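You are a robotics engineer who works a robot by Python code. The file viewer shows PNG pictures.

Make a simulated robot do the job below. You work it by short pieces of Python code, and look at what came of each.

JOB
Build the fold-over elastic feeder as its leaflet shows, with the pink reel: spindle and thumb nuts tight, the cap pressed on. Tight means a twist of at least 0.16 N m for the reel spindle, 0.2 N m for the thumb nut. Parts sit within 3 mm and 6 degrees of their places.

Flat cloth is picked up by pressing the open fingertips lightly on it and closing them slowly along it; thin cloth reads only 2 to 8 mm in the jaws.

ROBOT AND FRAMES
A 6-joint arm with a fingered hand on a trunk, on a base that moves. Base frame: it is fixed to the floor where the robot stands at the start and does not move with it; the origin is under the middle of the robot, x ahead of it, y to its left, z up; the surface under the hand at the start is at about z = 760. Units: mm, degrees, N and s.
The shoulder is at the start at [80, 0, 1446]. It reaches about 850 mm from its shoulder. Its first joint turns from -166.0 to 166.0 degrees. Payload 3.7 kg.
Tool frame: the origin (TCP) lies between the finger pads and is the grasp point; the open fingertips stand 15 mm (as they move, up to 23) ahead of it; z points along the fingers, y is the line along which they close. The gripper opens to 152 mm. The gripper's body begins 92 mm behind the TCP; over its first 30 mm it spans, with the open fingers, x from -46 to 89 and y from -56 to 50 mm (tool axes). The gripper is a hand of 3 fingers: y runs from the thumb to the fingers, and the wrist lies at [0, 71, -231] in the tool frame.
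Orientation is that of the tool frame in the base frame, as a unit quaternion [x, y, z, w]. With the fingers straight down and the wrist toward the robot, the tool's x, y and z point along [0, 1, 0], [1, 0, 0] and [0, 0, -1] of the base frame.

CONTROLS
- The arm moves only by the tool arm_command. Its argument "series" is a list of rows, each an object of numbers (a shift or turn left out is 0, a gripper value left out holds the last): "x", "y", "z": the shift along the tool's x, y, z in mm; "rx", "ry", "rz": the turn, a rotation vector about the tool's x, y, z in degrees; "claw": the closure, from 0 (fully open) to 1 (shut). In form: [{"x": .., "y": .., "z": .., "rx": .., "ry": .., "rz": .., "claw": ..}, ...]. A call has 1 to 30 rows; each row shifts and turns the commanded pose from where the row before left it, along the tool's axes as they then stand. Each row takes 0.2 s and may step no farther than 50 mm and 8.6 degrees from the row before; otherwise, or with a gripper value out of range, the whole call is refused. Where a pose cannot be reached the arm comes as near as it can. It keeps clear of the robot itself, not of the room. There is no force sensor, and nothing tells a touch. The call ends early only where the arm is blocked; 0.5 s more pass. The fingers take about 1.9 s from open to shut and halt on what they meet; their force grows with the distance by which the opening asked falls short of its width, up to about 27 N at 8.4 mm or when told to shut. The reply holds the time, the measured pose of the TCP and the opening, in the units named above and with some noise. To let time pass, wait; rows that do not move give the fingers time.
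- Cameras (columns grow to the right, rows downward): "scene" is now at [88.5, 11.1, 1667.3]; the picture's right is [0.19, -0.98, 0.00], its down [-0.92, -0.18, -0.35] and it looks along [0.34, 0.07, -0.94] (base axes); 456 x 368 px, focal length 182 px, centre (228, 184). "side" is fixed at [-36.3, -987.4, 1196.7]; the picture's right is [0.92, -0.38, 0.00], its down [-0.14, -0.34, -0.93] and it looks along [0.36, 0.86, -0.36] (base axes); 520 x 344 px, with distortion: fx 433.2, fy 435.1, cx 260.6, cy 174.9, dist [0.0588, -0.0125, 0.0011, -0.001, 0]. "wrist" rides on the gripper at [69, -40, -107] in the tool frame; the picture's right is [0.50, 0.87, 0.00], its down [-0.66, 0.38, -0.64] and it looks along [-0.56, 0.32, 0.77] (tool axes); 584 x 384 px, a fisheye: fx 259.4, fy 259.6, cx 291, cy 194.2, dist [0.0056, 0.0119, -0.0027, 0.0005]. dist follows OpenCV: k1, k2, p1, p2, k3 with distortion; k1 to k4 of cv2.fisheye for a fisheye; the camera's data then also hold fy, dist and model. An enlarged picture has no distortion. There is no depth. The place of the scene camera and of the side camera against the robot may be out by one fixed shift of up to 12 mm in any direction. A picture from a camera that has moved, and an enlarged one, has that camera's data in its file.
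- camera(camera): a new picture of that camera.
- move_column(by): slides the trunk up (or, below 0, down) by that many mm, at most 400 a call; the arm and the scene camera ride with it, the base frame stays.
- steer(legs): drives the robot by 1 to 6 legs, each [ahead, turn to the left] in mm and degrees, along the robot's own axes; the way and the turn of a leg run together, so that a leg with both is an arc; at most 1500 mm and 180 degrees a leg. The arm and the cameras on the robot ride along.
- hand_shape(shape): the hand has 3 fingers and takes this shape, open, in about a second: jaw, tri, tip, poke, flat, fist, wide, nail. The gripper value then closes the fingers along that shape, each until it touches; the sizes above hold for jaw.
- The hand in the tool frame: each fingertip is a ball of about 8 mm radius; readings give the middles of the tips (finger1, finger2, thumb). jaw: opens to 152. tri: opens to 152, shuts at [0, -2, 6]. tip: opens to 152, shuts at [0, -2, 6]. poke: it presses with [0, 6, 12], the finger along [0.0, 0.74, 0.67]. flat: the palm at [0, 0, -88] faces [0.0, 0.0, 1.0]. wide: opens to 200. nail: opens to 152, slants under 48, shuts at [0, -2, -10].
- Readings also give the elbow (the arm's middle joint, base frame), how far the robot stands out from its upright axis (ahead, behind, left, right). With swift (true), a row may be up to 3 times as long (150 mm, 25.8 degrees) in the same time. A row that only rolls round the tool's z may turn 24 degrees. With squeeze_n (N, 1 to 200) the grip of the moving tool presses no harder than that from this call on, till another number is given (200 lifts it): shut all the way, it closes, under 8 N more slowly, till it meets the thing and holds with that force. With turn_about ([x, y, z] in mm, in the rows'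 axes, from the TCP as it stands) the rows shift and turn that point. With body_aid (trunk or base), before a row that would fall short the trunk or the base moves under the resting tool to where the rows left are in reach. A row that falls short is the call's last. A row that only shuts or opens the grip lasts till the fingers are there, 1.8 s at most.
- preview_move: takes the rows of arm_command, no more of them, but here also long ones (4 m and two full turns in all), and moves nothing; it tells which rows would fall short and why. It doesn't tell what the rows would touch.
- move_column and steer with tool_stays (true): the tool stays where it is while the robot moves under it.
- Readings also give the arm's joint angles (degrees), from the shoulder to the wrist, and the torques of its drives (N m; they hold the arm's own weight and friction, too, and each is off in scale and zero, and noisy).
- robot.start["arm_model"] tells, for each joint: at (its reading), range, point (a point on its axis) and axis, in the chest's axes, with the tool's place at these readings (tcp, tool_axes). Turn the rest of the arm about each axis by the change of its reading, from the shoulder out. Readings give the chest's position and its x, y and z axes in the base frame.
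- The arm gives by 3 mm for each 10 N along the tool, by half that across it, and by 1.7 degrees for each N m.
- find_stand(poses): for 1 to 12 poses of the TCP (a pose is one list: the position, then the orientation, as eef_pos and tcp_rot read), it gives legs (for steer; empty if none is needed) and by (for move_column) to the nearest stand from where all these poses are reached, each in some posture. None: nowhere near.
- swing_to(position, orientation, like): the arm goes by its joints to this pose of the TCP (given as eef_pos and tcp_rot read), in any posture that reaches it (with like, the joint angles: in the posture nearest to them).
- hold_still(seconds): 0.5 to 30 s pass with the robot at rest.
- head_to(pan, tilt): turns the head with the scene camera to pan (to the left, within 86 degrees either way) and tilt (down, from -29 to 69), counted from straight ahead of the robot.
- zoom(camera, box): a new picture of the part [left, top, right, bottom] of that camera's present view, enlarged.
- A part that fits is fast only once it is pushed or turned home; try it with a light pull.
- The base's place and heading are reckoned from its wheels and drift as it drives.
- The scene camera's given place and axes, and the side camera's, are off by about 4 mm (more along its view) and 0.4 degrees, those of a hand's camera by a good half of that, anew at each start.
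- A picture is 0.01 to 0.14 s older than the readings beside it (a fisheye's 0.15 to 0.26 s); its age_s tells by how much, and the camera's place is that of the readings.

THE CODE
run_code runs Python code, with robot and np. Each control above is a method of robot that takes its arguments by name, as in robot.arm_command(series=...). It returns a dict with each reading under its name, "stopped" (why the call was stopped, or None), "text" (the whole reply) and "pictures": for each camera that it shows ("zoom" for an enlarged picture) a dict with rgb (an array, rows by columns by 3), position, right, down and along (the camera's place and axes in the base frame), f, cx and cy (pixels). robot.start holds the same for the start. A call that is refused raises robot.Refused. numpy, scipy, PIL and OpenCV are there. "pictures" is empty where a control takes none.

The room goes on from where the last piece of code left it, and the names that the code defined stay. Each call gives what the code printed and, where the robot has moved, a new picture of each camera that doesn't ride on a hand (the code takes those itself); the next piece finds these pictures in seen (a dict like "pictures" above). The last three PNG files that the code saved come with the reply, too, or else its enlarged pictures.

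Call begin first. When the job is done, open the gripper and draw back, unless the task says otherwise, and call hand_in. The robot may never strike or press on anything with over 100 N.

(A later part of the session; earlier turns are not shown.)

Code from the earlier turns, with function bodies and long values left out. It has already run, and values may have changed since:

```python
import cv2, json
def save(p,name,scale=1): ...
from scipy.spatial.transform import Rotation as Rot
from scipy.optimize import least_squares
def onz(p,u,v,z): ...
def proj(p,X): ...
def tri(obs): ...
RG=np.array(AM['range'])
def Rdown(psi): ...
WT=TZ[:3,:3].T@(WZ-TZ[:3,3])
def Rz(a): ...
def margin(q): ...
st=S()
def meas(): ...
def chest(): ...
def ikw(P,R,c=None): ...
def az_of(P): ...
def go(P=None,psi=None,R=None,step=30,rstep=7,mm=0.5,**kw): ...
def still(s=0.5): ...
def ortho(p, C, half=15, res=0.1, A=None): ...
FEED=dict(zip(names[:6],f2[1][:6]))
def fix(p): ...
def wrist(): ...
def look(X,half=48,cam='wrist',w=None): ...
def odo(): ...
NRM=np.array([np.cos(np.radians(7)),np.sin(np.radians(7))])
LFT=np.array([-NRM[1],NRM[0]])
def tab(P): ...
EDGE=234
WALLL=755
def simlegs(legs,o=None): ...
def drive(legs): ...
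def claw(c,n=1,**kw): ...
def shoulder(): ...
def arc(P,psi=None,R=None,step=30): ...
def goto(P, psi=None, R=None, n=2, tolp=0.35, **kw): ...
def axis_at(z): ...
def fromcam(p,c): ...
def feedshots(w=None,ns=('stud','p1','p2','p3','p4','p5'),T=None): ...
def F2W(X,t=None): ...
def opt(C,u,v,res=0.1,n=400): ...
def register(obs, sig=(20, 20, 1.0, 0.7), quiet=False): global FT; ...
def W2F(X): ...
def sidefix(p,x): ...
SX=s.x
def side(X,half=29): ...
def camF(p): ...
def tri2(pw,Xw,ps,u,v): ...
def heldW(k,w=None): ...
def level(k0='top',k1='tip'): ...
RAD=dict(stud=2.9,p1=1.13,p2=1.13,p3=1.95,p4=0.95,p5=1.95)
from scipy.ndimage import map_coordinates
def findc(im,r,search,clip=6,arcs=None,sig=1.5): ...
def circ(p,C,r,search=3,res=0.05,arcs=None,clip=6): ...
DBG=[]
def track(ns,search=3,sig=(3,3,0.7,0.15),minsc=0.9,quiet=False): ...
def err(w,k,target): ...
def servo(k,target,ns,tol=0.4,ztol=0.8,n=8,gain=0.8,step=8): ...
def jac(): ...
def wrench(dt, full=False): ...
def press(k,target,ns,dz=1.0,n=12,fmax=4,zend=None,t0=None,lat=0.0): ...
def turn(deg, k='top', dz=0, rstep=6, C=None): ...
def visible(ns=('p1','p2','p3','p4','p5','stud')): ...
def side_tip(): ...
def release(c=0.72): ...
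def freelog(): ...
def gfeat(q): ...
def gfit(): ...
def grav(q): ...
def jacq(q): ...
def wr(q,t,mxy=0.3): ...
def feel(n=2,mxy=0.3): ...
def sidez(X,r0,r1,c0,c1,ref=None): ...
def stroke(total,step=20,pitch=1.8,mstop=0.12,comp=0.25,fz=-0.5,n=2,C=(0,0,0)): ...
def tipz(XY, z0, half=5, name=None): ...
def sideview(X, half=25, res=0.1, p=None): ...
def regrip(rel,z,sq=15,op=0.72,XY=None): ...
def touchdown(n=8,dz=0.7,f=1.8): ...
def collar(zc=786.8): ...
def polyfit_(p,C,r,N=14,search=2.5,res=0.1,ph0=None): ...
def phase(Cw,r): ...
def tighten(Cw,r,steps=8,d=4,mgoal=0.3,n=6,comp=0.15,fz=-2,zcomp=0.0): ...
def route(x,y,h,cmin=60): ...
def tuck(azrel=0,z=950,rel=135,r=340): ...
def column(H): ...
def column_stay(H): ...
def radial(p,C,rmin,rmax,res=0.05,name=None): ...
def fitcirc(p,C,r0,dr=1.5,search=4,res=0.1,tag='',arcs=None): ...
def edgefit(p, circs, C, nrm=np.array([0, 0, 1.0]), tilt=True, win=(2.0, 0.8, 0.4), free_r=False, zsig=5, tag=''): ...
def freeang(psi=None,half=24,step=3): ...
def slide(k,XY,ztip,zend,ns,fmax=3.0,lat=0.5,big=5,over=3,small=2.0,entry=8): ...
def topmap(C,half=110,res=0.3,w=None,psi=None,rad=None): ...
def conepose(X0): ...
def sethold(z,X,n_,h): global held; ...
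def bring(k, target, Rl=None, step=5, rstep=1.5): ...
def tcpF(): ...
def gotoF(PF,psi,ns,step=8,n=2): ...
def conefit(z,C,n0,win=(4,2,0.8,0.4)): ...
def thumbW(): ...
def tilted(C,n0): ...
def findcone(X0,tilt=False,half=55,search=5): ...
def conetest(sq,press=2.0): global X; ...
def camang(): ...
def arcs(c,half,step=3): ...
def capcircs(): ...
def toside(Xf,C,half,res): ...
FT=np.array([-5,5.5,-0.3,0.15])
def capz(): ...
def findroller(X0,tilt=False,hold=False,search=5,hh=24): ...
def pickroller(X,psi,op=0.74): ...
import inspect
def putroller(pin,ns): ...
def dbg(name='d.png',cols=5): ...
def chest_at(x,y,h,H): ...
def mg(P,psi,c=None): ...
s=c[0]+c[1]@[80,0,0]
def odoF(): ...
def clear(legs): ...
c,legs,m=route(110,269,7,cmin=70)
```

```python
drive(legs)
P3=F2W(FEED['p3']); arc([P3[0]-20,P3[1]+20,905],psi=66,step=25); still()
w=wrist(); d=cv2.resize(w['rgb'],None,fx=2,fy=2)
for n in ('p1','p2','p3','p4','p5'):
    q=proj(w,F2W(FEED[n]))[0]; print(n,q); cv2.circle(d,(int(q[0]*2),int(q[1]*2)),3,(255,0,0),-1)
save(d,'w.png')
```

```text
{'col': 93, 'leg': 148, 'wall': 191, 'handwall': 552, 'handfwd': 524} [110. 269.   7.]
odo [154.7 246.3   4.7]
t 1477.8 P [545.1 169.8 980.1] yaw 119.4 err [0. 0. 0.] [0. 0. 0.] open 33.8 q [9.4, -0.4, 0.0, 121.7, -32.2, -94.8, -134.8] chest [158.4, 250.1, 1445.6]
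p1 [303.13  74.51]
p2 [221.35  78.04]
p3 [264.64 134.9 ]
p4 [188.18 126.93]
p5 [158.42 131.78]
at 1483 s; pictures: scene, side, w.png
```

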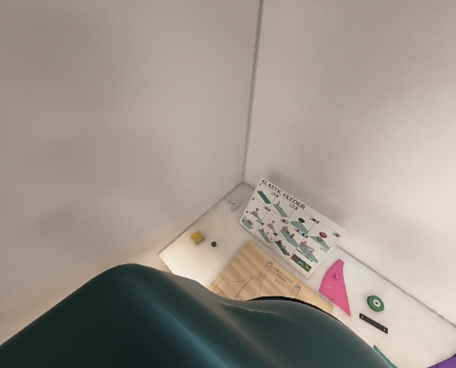

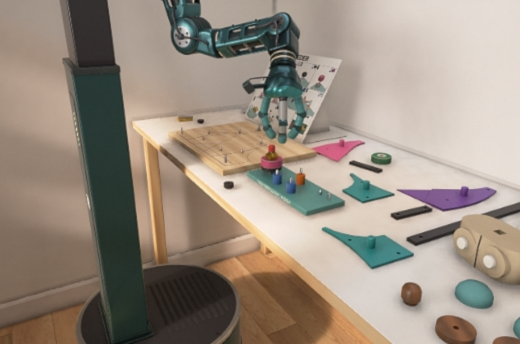

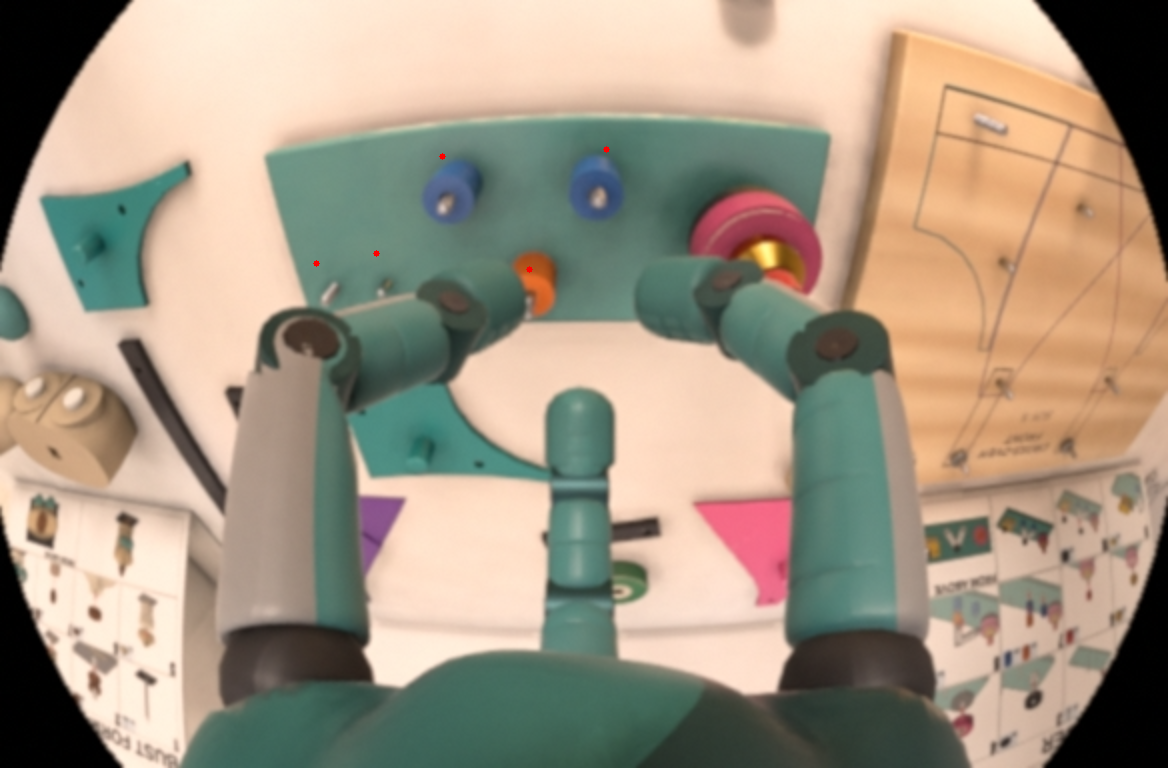

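```python
obs=[(n,w,onz(w,u/2,v/2,FEED[n][2])) for n,u,v in (('p1',598,200),('p2',443,208),('p5',326,301),('p4',381,292))]
register(obs,sig=(50,50,0.3,3))
goto(F2W([444,-96,895]),psi=66)
DBG.clear(); w=track(['p1','p2','p3','p4','p5'],search=4,sig=(5,5,0.7,2)); w=track(['p1','p2','p3','p4','p5'],search=2,sig=(5,5,0.7,2)); DBG[:]=DBG[-5:]; dbg()
print(odoF(), clear([[0,0]]))
```

```text
FT [33.42 -8.68 -1.04  0.39] res [0.1  0.28 0.48 0.46]
FT [33.62 -7.16 -0.04  0.64] res [1.09 0.86 0.8  0.1  0.45]
FT [33.59 -7.16  0.03  0.63] res [1.05 0.8  0.8  0.1  0.43]
[125.05 256.86   4.07] ({'col': 133, 'leg': 158, 'wall': 205, 'handwall': 844, 'handfwd': 466}, array([125.05, 256.86,   4.07]))
at 1485 s; pictures: scene, side, d.png
```

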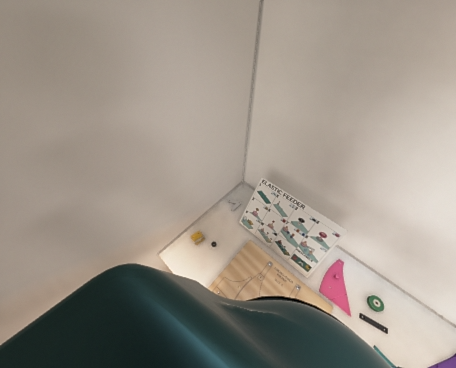

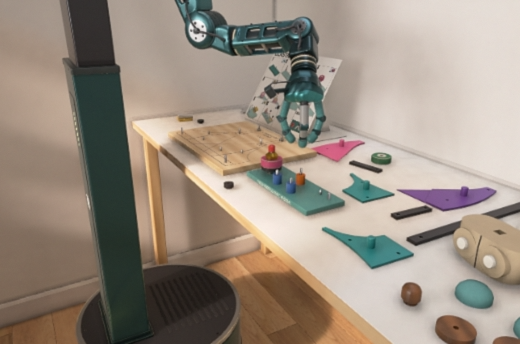

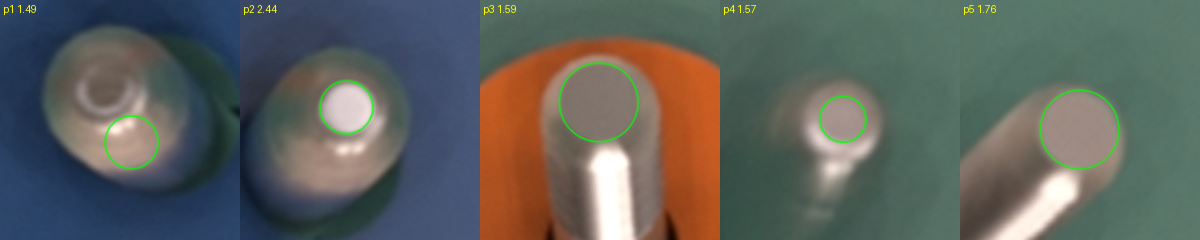

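```python
def resid(obs):
    o=[]
    for n,p,X in obs:
        d=X-p['position']; d/=np.linalg.norm(d); e=F2W(FEED[n])-p['position']; o.append(np.linalg.norm(e-d*(e@d)))
    return np.array(o)
def track(ns,search=3,sig=(3,3,0.7,0.15),minsc=0.9,quiet=False):
    global FT
    w=wrist(); sh=feedshots(w,ns); obs=[]
    for n,z in sh.items():
        X,sc,d=circ(z,F2W(FEED[n]),RAD[n],search); DBG.append((cv2.resize(d,(240,240)),f'{n} {sc:.2f}'))
        if sc>minsc: obs.append((n,z,X))
    if not obs: print('no pins found'); return w
    t0=FT.copy(); register(obs,sig,True)
    if len(obs)>=3 and resid(obs).max()>0.4:
        best=None
        for i in range(len(obs)):
            FT=t0.copy(); o=obs[:i]+obs[i+1:]; register(o,sig,True); c=(resid(o)**2).sum()+0.01*((FT-t0)[:3]**2).sum()
            if best is None or c<best[0]: best=(c,FT.copy(),o,obs[i][0])
        FT=best[1]; obs=best[2]; print('dropped',best[3])
    if not quiet or resid(obs).max()>0.4: print('FT',FT,'res',resid(obs))
    return w
w=track(['p1','p2','p3','p4','p5'],search=3,sig=(5,5,0.7,2)); DBG.clear()
tuck(azrel=-25,z=980,rel=135,r=300); print(meas()[0])
drive([[0,6.0],[68,0],[0,-3]]); print(odoF(),clear([[0,0]]))
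```

```text
dropped p1
FT [34.58 -6.99 -0.32 -0.03] res [0.05 0.06 0.11 0.08]
[517.9 152.  980.8]
{'col': 69, 'leg': 144, 'wall': 204, 'handwall': 552, 'handfwd': 579} [186.77 265.81   7.73]
odo [224.7 261.5   7.6]
t 1492.7 P [589.8 183.5 980.5] yaw 117.5 err [0. 0. 0.] [0. 0. 0.] open 33.8 q [13.6, -3.1, 0.0, 124.7, -32.3, -96.1, -134.5] chest [222.4, 262.1, 1446.7]
[189.95 268.39   7.63] ({'col': 71, 'leg': 142, 'wall': 202, 'handwall': 569, 'handfwd': 574}, array([189.95, 268.39,   7.63]))
at 1493 s; pictures: scene, side, 3134_zoom.png, 3135_zoom.png, 3136_zoom.png
```

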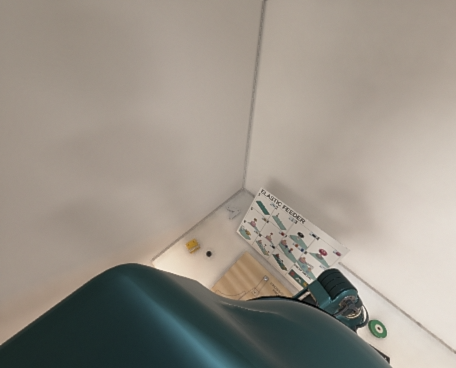

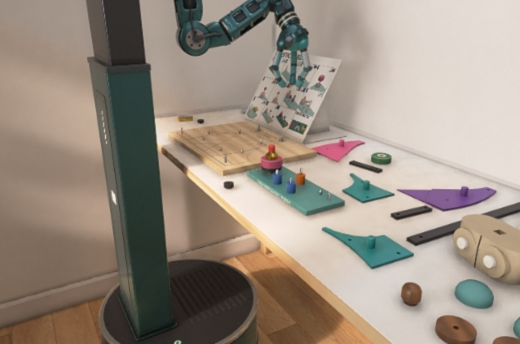

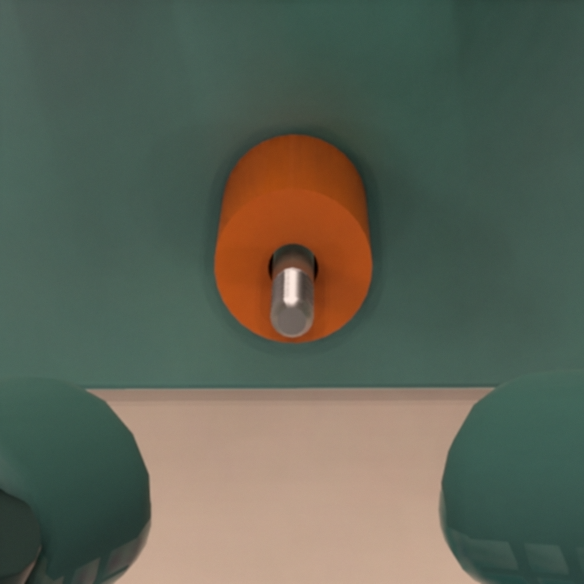

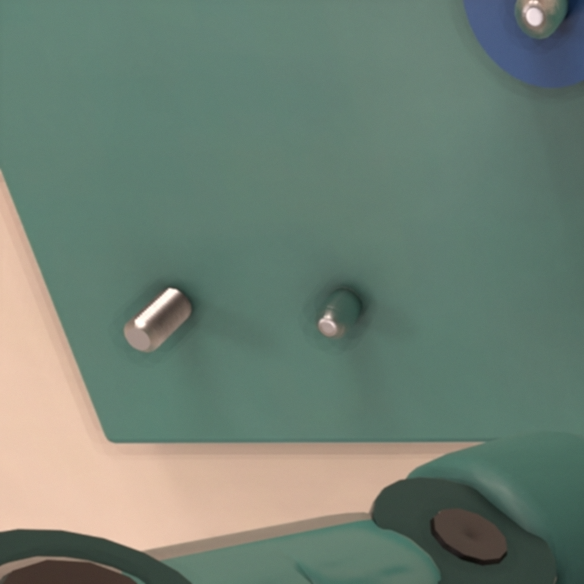

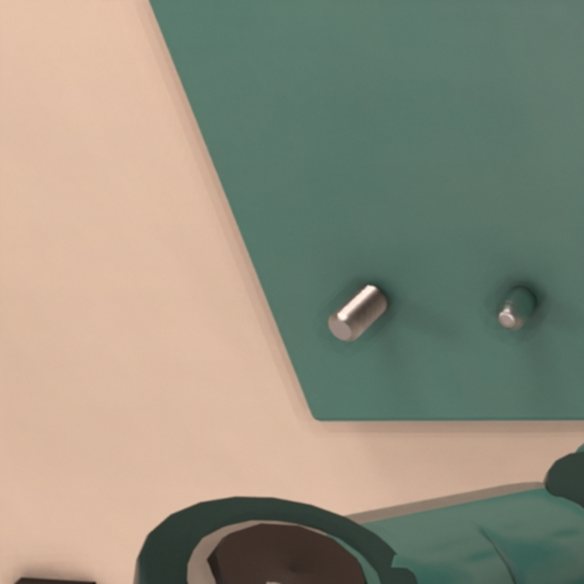

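```python
zs=robot.zoom(camera='scene',box=[205,165,365,295])['pictures']['zoom']; save(zs,'a.png',2)
zd=robot.zoom(camera='side',box=[225,40,365,150])['pictures']['zoom']; save(zd,'b.png',2)
zc=robot.zoom(camera='scene',box=[210,175,290,240])['pictures']['zoom']; save(zc,'c.png',2)
print(zs['rgb'].shape,zd['rgb'].shape)
```

```text
(368, 456, 3) (347, 520, 3)
at 1493 s; pictures: a.png, b.png, c.png
```

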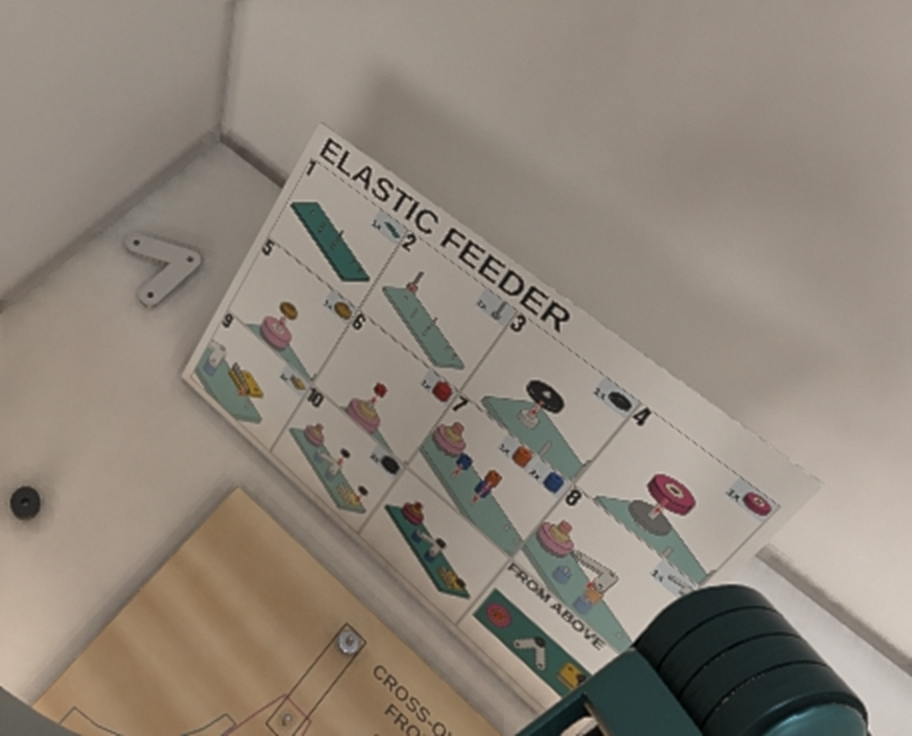

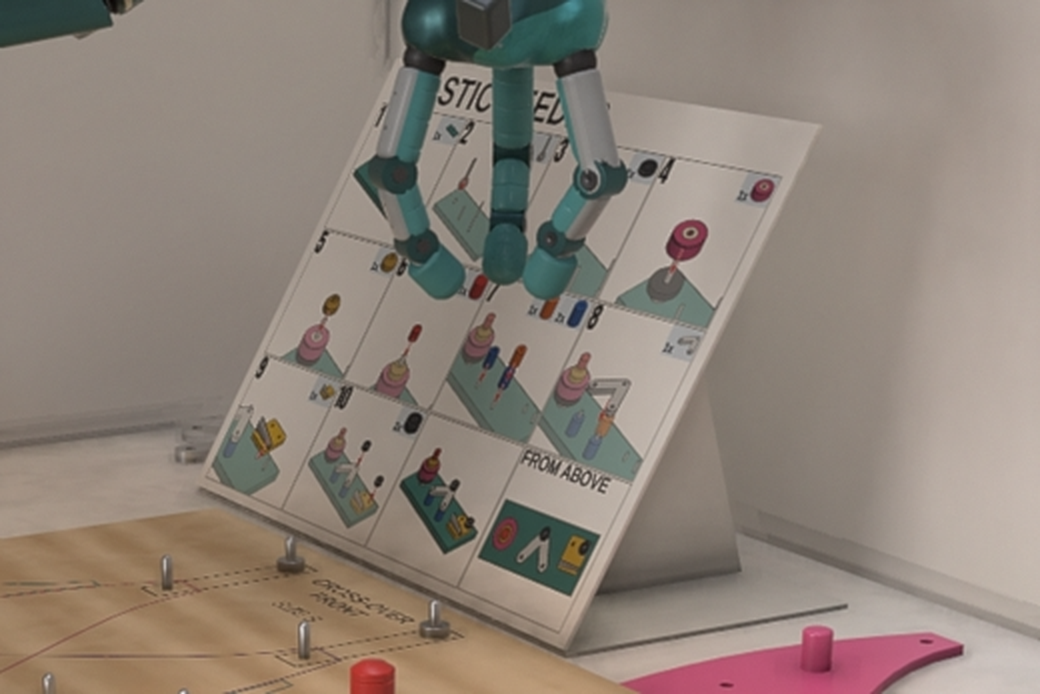

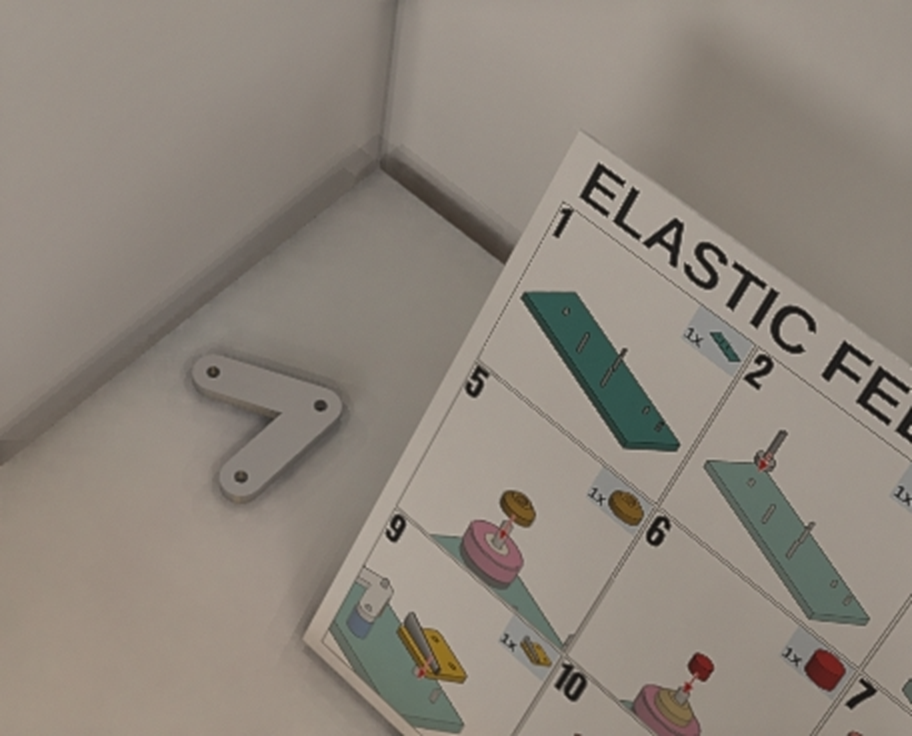

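```python
def toF(p):
    p=dict(p); p['position']=W2F(np.array(p['position']))
    for k in ('right','down','along'): p[k]=np.array(p[k])@Rz(FT[3])
    return p
zsF=toF(zs); zcF=toF(zc); zdF=sidefix(zd,SX)
TR=tri([(zsF,411,242),(zdF,411,63.5)]); BL=tri([(zsF,91.5,187.5),(zdF,99.5,243.5)]); print('TR',TR,'BL',BL)
BR=onz(zdF,283,325,762); TL=onz(zsF,160.5,61.5,TR[0][2]); print('BR',BR,'TL',TL)
for nm,P in (('TR',TR[0]),('TL',TL),('BL',BL[0]),('BR',BR)): print(nm,tab(P),P[2])
for nm,(u,v) in dict(Va=(320,406),V1=(212,372),V2=(241,477)).items(): P=onz(zcF,u/2,v/2,768); print(nm,P,tab(P))
for u,v in [(0,465),(200,312),(380,168)]: print('edge',tab(onz(zcF,u/2,v/2,759.3)))
for u,v in [(0,440),(200,283),(380,140)]: print('wallline',tab(onz(zcF,u/2,v/2,759.3)))
print('prop foot',tab(onz(zdF,741/2,570/2,761)),tab(onz(zdF,847/2,605/2,761)))
print('shoulder',tab(W2F(shoulder())))
```

```text
TR (array([ 775.7 ,  259.5 , 1019.78]), [0.42119929505466325, 0.4211992950547203]) BL (array([580.02, 664.66, 756.21]), [0.45337758819174323, 0.45337758819157875])
BR [625.03 238.29 762.  ] TL [ 729.67  678.62 1019.78]
TR [801.54 163.03] 1019.7781163623589
TL [806.93 584.64] 1019.7781163623589
BL [656.7  589.02] 756.2097804368303
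BR [649.41 160.35] 762.0
Va [664.16 756.07 768.  ] [751.35 669.5 ]
V1 [632.24 806.95 768.  ] [725.87 723.89]
V2 [605.51 748.2  768.  ] [692.18 668.83]
edge [612.23 764.39]
edge [752.22 759.81]
edge [896.17 758.31]
wallline [621.94 775.6 ]
wallline [765.7  773.54]
wallline [911.55 772.32]
prop foot [826.6  238.97] [832.98 152.89]
shoulder [299.03 244.85]
at 1493 s; pictures: none, as the robot has not moved
```

```python
def T2W(x,y,z): return F2W(np.r_[x*np.array(NRM)+y*np.array(LFT),z])
def W2T(P): return np.r_[tab(W2F(P)),P[2]]
s=shoulder(); a=55
arc([s[0]+330*np.cos(np.radians(a)),s[1]+330*np.sin(np.radians(a)),990],psi=a+150,step=25); still()
column(1320); print(W2T(meas()[0]),st.last['elbow'])
tg=T2W(560,640,880); print(az_of(tg),mg(tg,213))
go(tg,psi=213,step=15); still(); column_stay(1275); print(W2T(meas()[0]),st.last['elbow'])
w=wrist(); save(w,'w.png',2)
```

```text
[521.35 491.03 864.1 ] [320.1, 304.6, 981.2]
63.69653851838979 23
[559.37 639.51 881.  ] [369.0, 438.0, 982.3]
at 1505 s; pictures: scene, side, w.png
```

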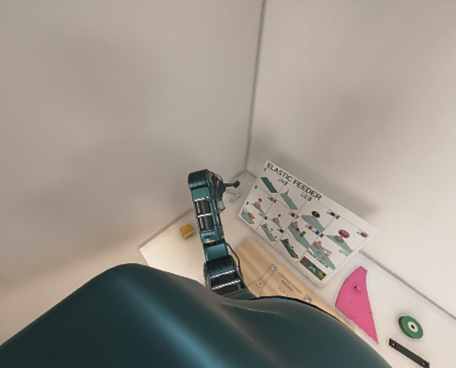

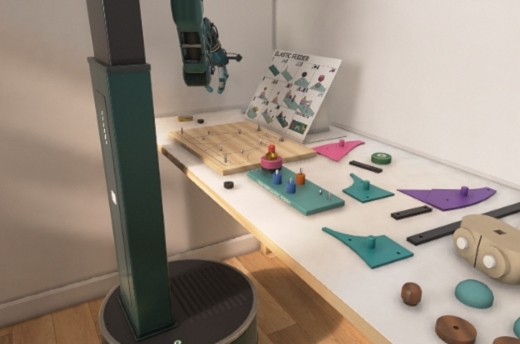

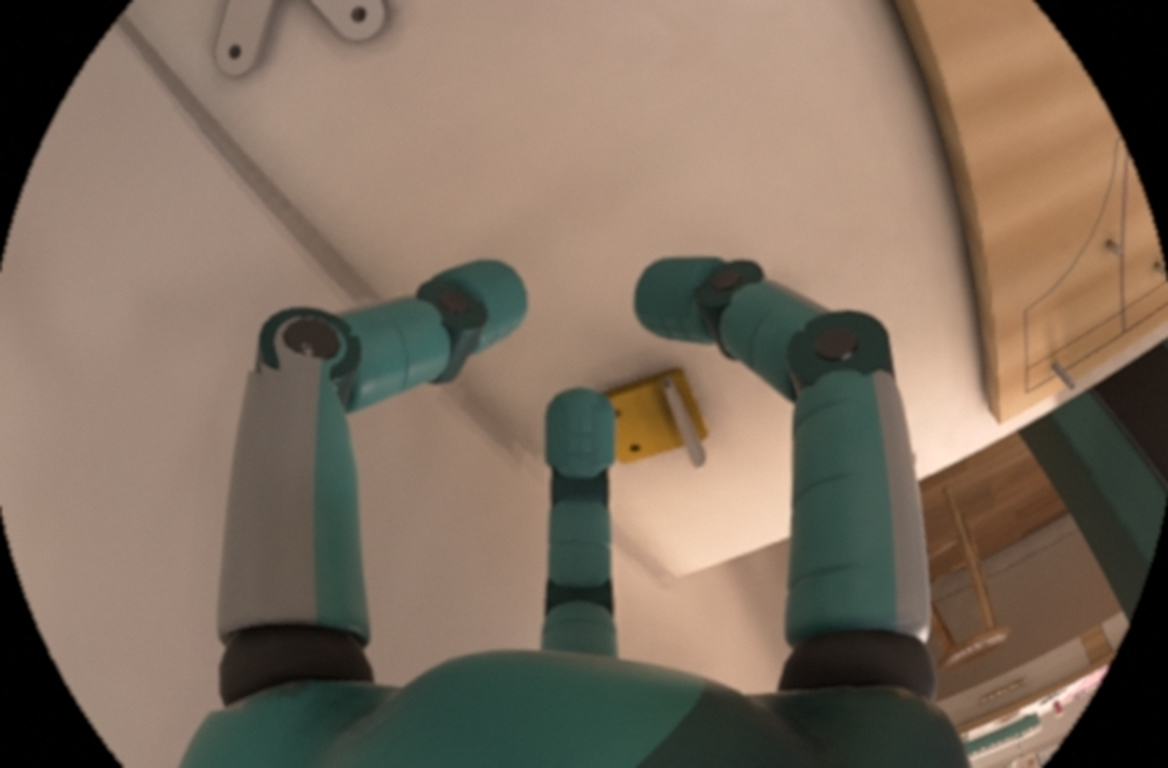

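```python
print('V1',W2T(onz(w,235/2,51/2,768)),'V2',W2T(onz(w,358/2,15/2,768)))
for u,v in [(135,25),(260,180),(380,295)]: print('edge',W2T(onz(w,u/2,v/2,759.3)))
for u,v in [(125,30),(250,188),(365,305)]: print('wall',W2T(onz(w,u/2,v/2,759.3)))
go(T2W(600,685,860),psi=215,step=12); go(T2W(660,688,850),psi=216,step=10); still(); print(W2T(meas()[0]),feel(2)[:3])
w=wrist(); save(w,'w.png',2)
zs=robot.zoom(camera='scene',box=[190,140,310,240])['pictures']['zoom']; save(zs,'a.png',2)
zd=robot.zoom(camera='side',box=[195,20,315,130])['pictures']['zoom']; save(zd,'b.png',2)
```

```text
V1 [719.09 717.05 768.  ] V2 [686.15 663.54 768.  ]
edge [783.06 755.12 759.3 ]
edge [668.26 760.17 759.3 ]
edge [579.32 755.1  759.3 ]
wall [787.38 761.82 759.3 ]
wall [669.75 768.22 759.3 ]
wall [580.28 766.84 759.3 ]
[661.15 687.51 848.1 ] [-0.08 -0.65  0.3 ]
at 1510 s; pictures: scene, side, w.png, a.png, b.png
```

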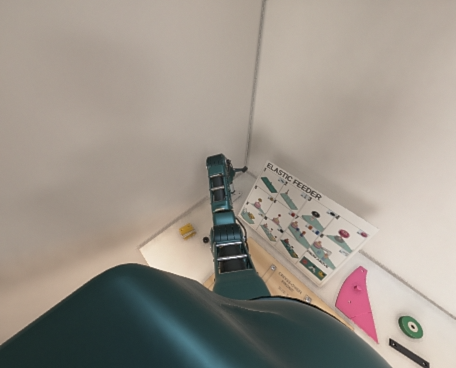

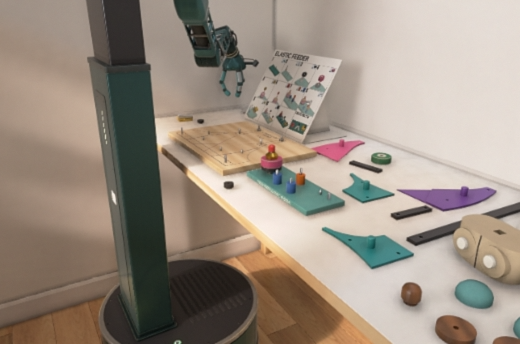

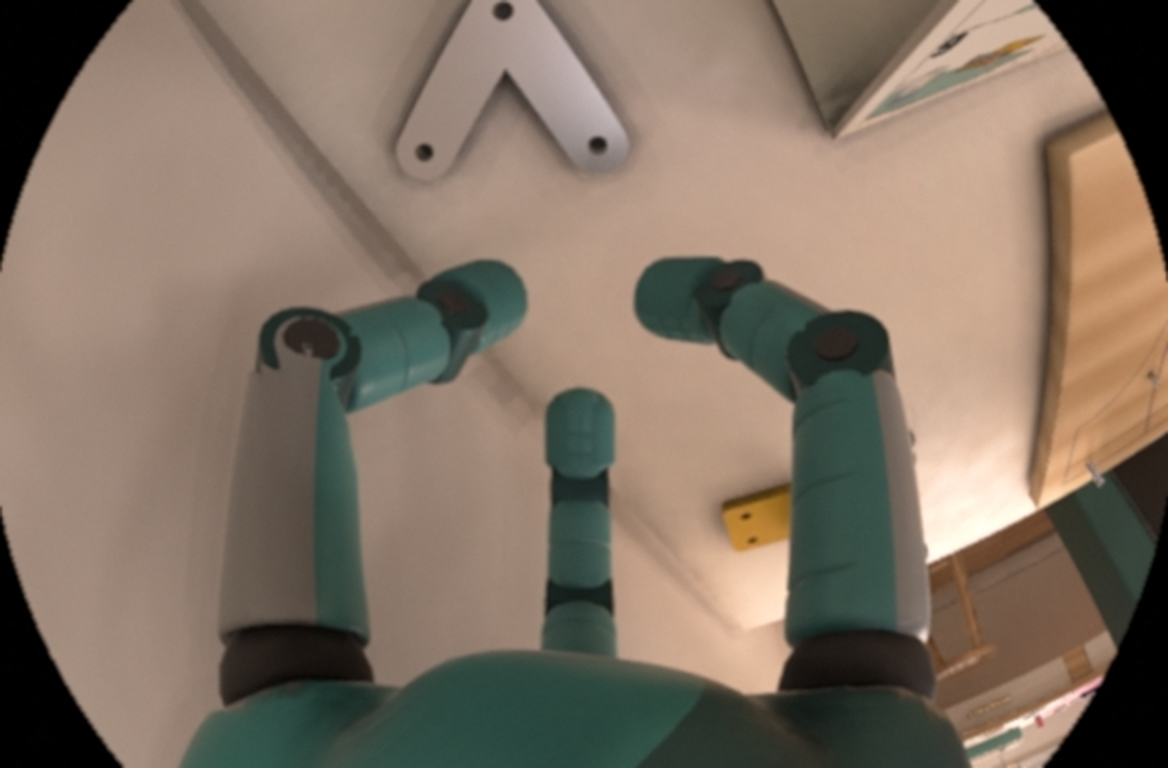

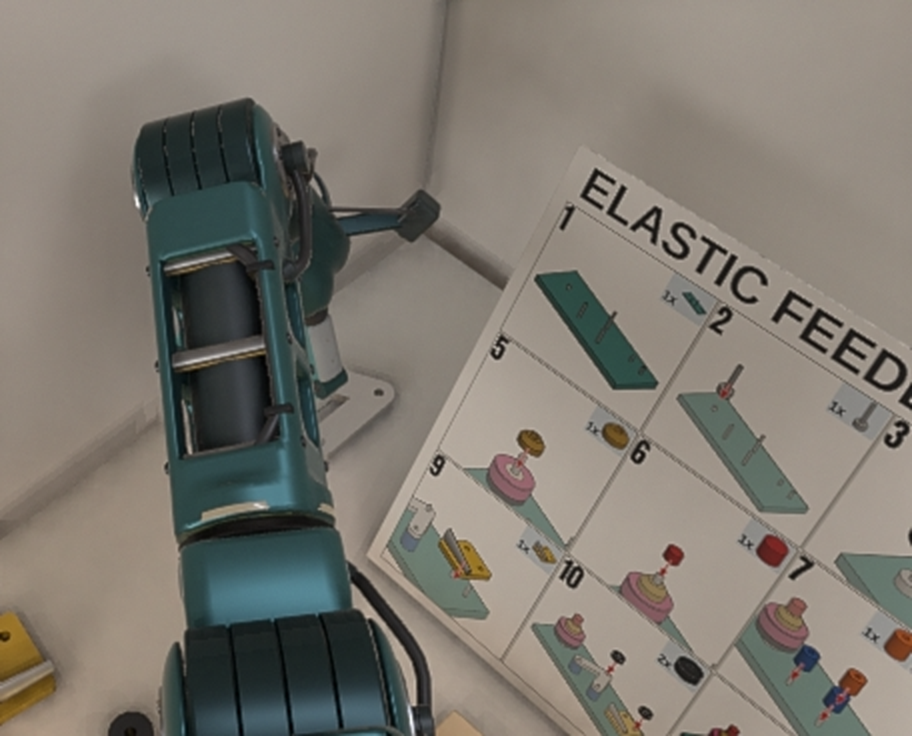

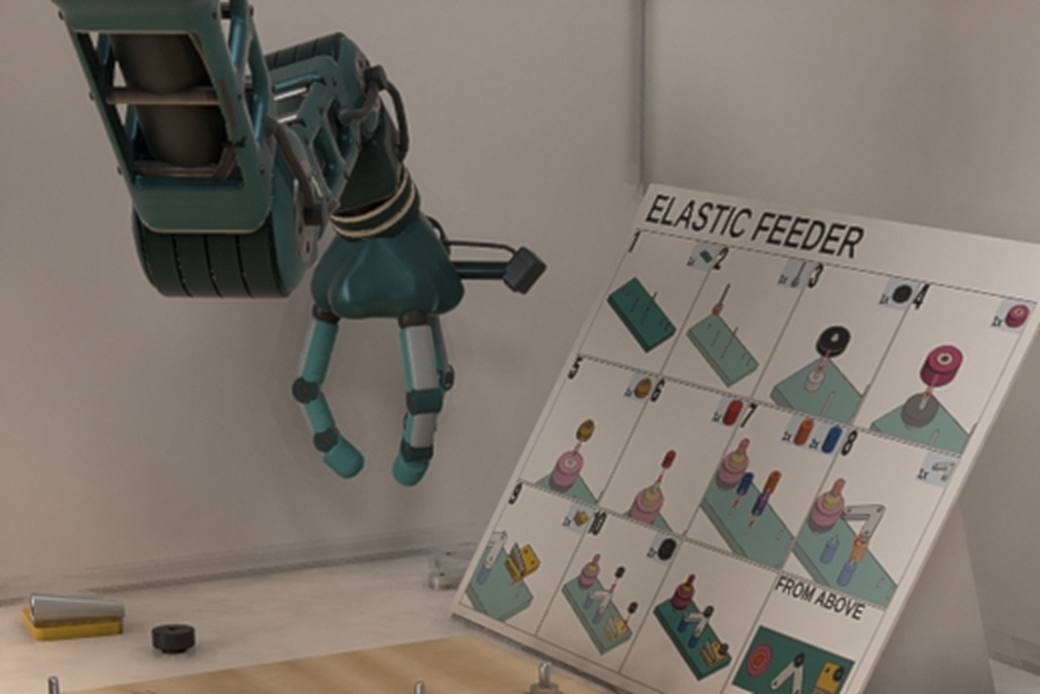

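```python
Vh={k:onz(w,u/2,v/2,768) for k,(u,v) in dict(a=(503,10),l=(424,152),r=(598,145)).items()}
for k in Vh: print(k,W2T(Vh[k]))
print([np.linalg.norm(Vh[a]-Vh[b]) for a,b in ('al','ar','lr')],[np.linalg.norm((np.array(FEED[a])-FEED[b])[:2]) for a,b in (('p3','p1'),('p3','p2'),('p1','p2'))])
print('leaf',W2T(onz(w,836/2,138/2,760)))
z=fix(robot.zoom(camera='wrist',box=[185,0,335,100])['pictures']['zoom']); save(z,'a.png',2)
zd=robot.zoom(camera='side',box=[228,93,288,133])['pictures']['zoom']; save(zd,'b.png',2)
```

```text
a [745.75 666.05 768.  ]
l [719.64 719.45 768.  ]
r [686.46 664.61 768.  ]
[np.float64(59.44320029714059), np.float64(59.30762785629914), np.float64(64.1029250285051)] [np.float64(59.34422574870435), np.float64(59.27383691058715), np.float64(63.88049732787948)]
leaf [644.75 579.04 760.  ]
at 1510 s; pictures: a.png, b.png
```

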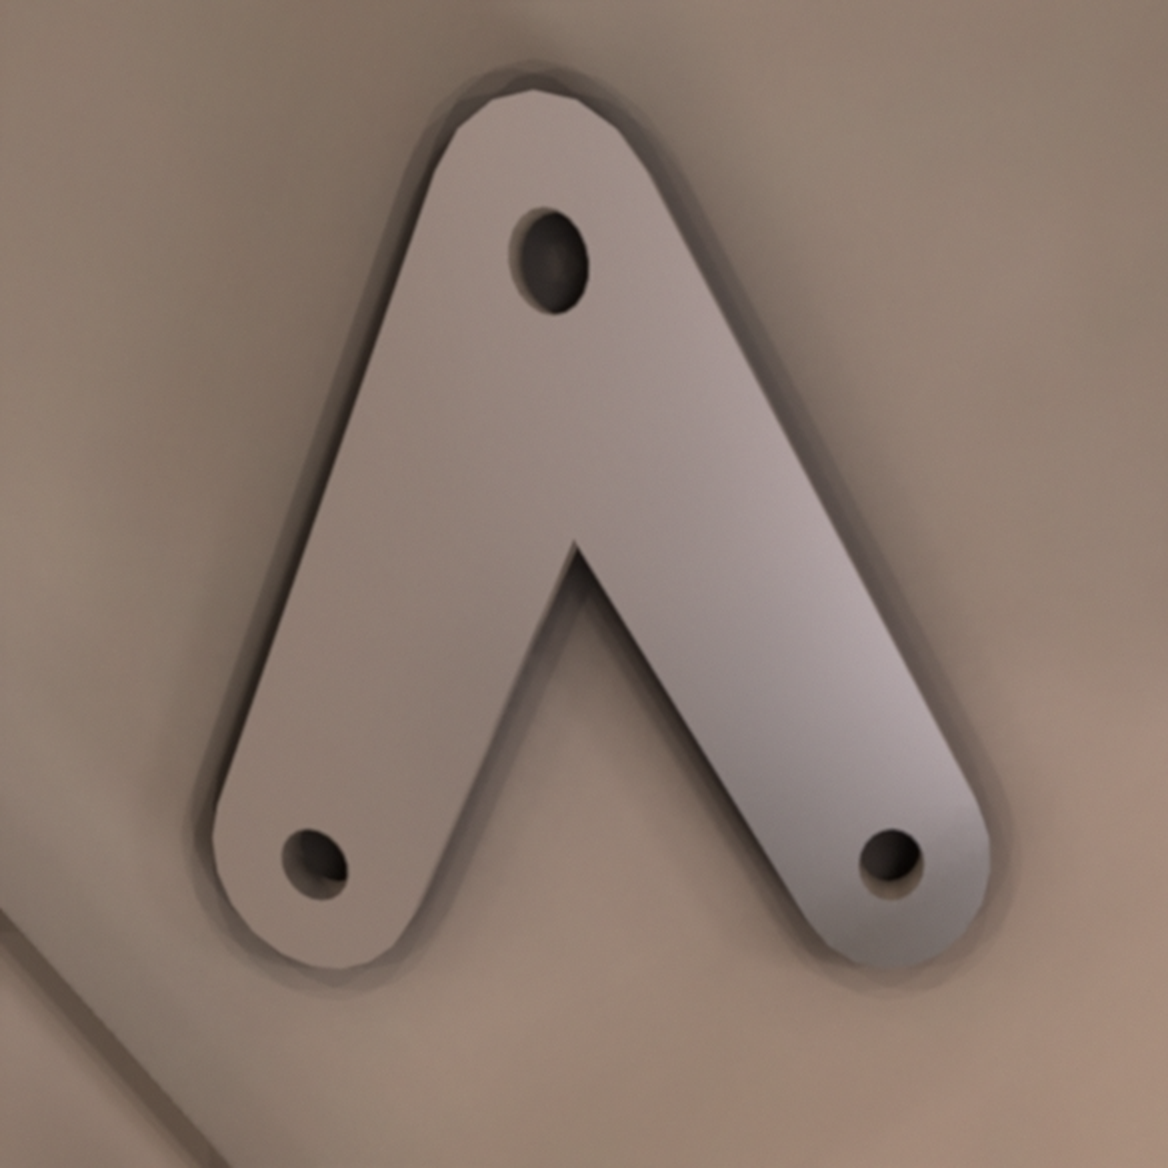

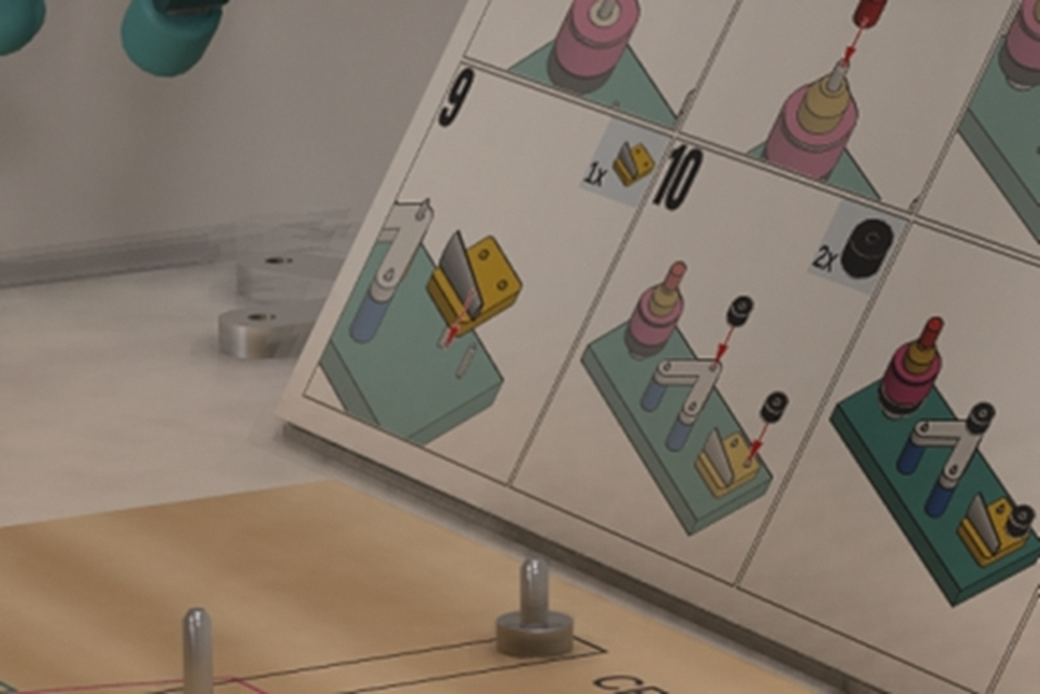

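```python
VM={'a':np.array([0,0,0.]),'l':np.array([-49.95,31.95,0]),'r':np.array([-49.95,-31.95,0])}
def ringpts(p,C,R3,r,wins=(1.2,0.5),ang=None):
    # edge points of a circle (centre C, axes R3) -> refined centre in its own plane
    f=cv2.GaussianBlur(p['rgb'].astype(np.float32),(0,0),1.0); a=np.radians(np.arange(0,360,5.) if ang is None else np.asarray(ang,float))
    U=np.multiply.outer(np.cos(a),R3[:,0])+np.multiply.outer(np.sin(a),R3[:,1]); c=np.zeros(2); rr=r
    for wn in wins:
        ds=np.linspace(-wn,wn,41); C1=C+R3[:,:2]@c
        q=np.array([proj(p,C1+U*(rr+d)) for d in ds]); I=np.stack([map_coordinates(f[...,k],[q[...,1],q[...,0]],order=1,mode='nearest') for k in range(3)],-1)
        g=np.linalg.norm(I[2:]-I[:-2],axis=2); k=g.argmax(0); d=ds[k+1]; ok=(k>0)&(k<38)
        s=least_squares(lambda x:(x[0]*np.cos(a)+x[1]*np.sin(a)+x[2]-d)[ok].tolist()+[3*(rr+x[2]-r)],np.zeros(3),loss='cauchy',f_scale=0.08)
        c=c+s.x[:2]; rr+=s.x[2]
    return C+R3[:,:2]@c,rr,float((np.abs(s.fun)<0.1).sum()/len(a))
def holes(model,Pp,Rp,r,search=3,keys=None,w=None,half=32):
    w=w or wrist(); obs=[]
    for k in keys or model:
        X=Pp+Rp@model[k]; z=look(X,half=half,w=w)
        if z is None: continue
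        X1,sc,d=circ(z,X,r,search,res=0.06); X2,rr,fr=ringpts(z,X1,Rp,r,wins=(0.5,0.25))
        im=z['rgb'].copy(); a=np.radians(np.arange(0,360,10.))
        for q in proj(z,X2+rr*(np.multiply.outer(np.cos(a),Rp[:,0])+np.multiply.outer(np.sin(a),Rp[:,1]))): cv2.circle(im,(int(q[0]*16),int(q[1]*16)),32,(0,255,0),-1,cv2.LINE_AA,4)
        DBG.append((cv2.resize(im,(300,300)),f'{k} r {rr:.2f} in {fr:.2f} sc {sc:.1f}')); obs.append((k,z,X2,rr,fr))
    return w,obs
def posefit(model,obs,Pp,Rp,tsig=3.0,zsig=3.0,s0=0.06):
    def pose(x): return Pp+x[:3],Rot.from_rotvec(x[3:],degrees=True).as_matrix()@Rp
    def res(x):
        P,R=pose(x); o=[]
        for k,p,X,rr,fr in obs:
            d=X-p['position']; d/=np.linalg.norm(d); e=P+R@model[k]-p['position']; o+=list((e-d*(e@d))/s0)
        return np.r_[o,x[:2]/20,x[2]/zsig,x[3:5]/tsig,x[5]/20]
    s=least_squares(res,np.zeros(6)); P,R=pose(s.x)
    print('pose',P,'yaw %.1f'%np.degrees(np.arctan2(R[1,0],R[0,0])),'tilt',R[:2,2]*57.3,'res',np.round(np.linalg.norm(s.fun[:-6].reshape(-1,3),axis=1)*s0,2),'r',[round(o[3],2) for o in obs],'in',[round(o[4],2) for o in obs])
    return P,R
d=Vh['a']-(Vh['l']+Vh['r'])/2; VP=Vh['a'].copy(); VR=Rz(np.degrees(np.arctan2(d[1],d[0]))); print(VP,np.degrees(np.arctan2(d[1],d[0])))
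go(T2W(700,680,835),psi=216,step=8); still(); print(feel(2)[:3])
DBG.clear(); w,obs=holes(VM,VP,VR,3.5); VP,VR=posefit(VM,obs,VP,VR,tsig=0.3); dbg(); save(w,'w.png',2)
o=ortho(fix(robot.zoom(camera='wrist',box=[190,10,390,170])['pictures']['zoom']),VP+VR@[-25,0,0],55,0.12); save(o,'a.png')
```

```text
[693.98 744.88 768.  ] -24.34072302722882
[0.61 0.5  0.02]
pose [694.19 745.54 767.97] yaw -24.2 tilt [-0.    0.11] res [0.01 0.01 0.01] r [np.float64(3.63), np.float64(3.62), np.float64(3.64)] in [0.99, 0.72, 1.0]
at 1513 s; pictures: scene, side, d.png, w.png, a.png
```

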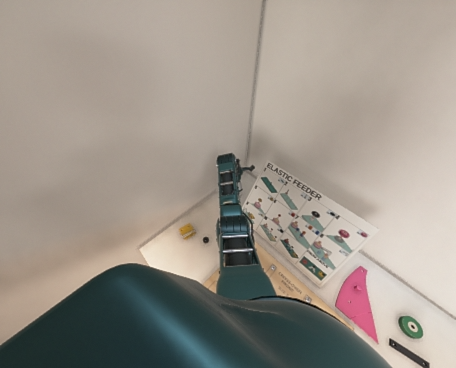

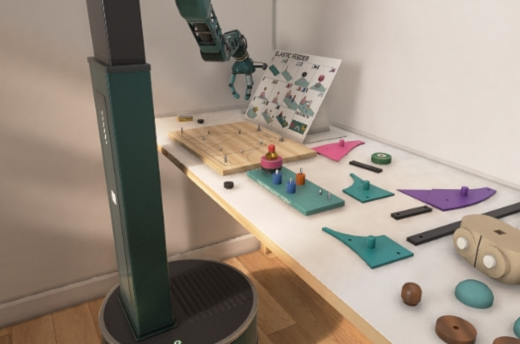

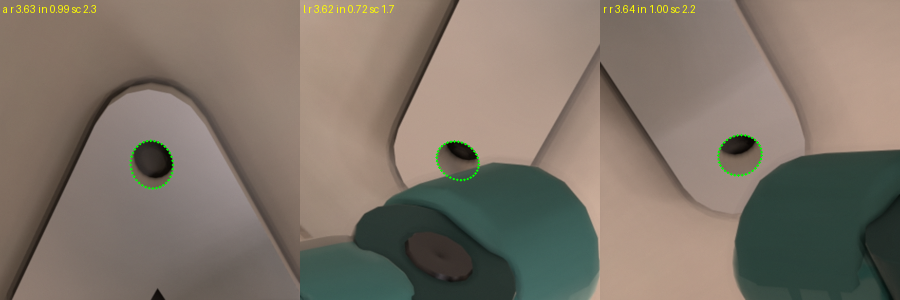

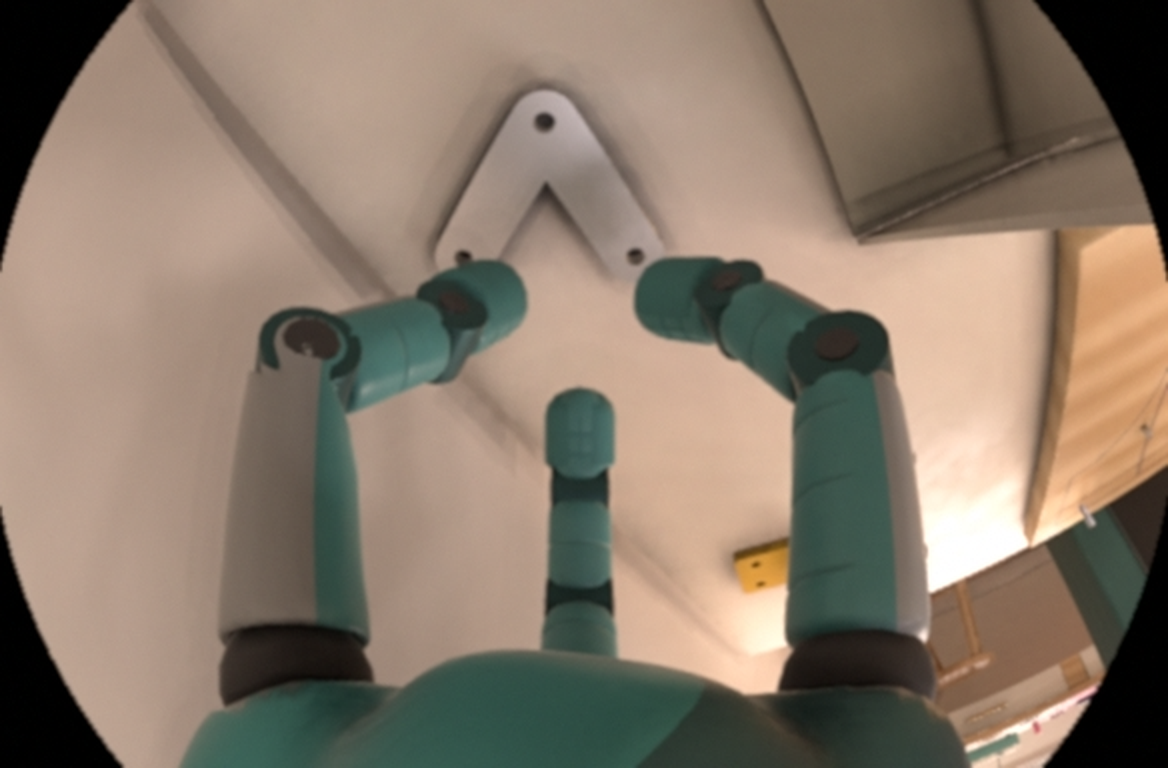

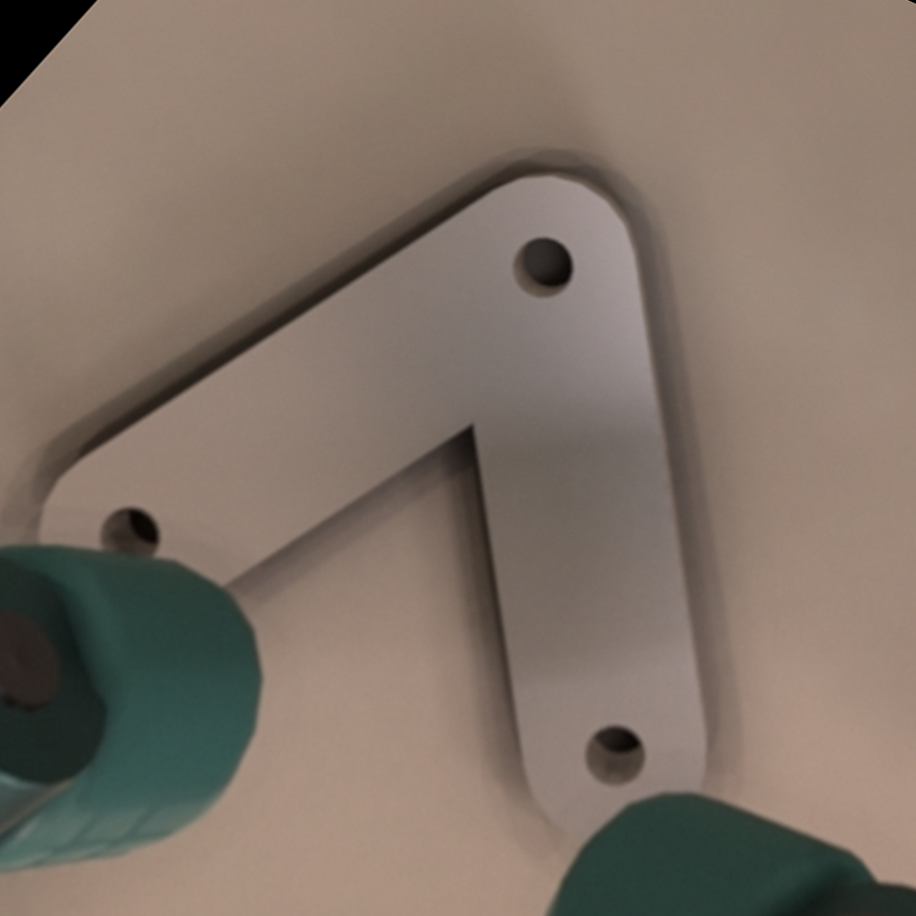

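```python
claw(0.66,2); still()
G=VP+VR@[-11.9,0,0]; psiV=np.degrees(np.arctan2(VR[1,0],VR[0,0]))+240; print(G,psiV,mg([G[0],G[1],775],psiV),W2T(G))
goto([G[0],G[1],825],psi=psiV,step=8,n=1); print(feel(2)[:3])
goto([G[0],G[1],797],psi=psiV,step=6); print(feel(2)[:3])
DBG.clear(); w,obs=holes(VM,VP,VR,3.63); VP,VR=posefit(VM,obs,VP,VR,tsig=0.3); dbg(); save(w,'w.png',2)
G=VP+VR@[-11.9,0,0]; print(G-axis_at(G[2]), st.last['fingertips'])
zd=robot.zoom(camera='side',box=[205,30,305,130])['pictures']['zoom']; save(zd,'b.png',2)
```

```text
[683.34 750.43 767.96] 215.7788114803239 15 [735.86 672.85 767.96]
[-0.34 -0.53  0.23]
[-0.61 -1.04  0.65]
pose [694.85 745.16 767.21] yaw -24.2 tilt [-0.05  0.12] res [0. 0. 0.] r [np.float64(3.63), np.float64(3.63), np.float64(3.63)] in [1.01, 1.01, 1.01]
[-0.79 -0.64  0.  ] [[30.1, 17.4, 5.4], [-29.0, 17.9, 6.9], [-0.5, -34.2, 6.3]]
at 1522 s; pictures: scene, side, d.png, w.png, b.png
```

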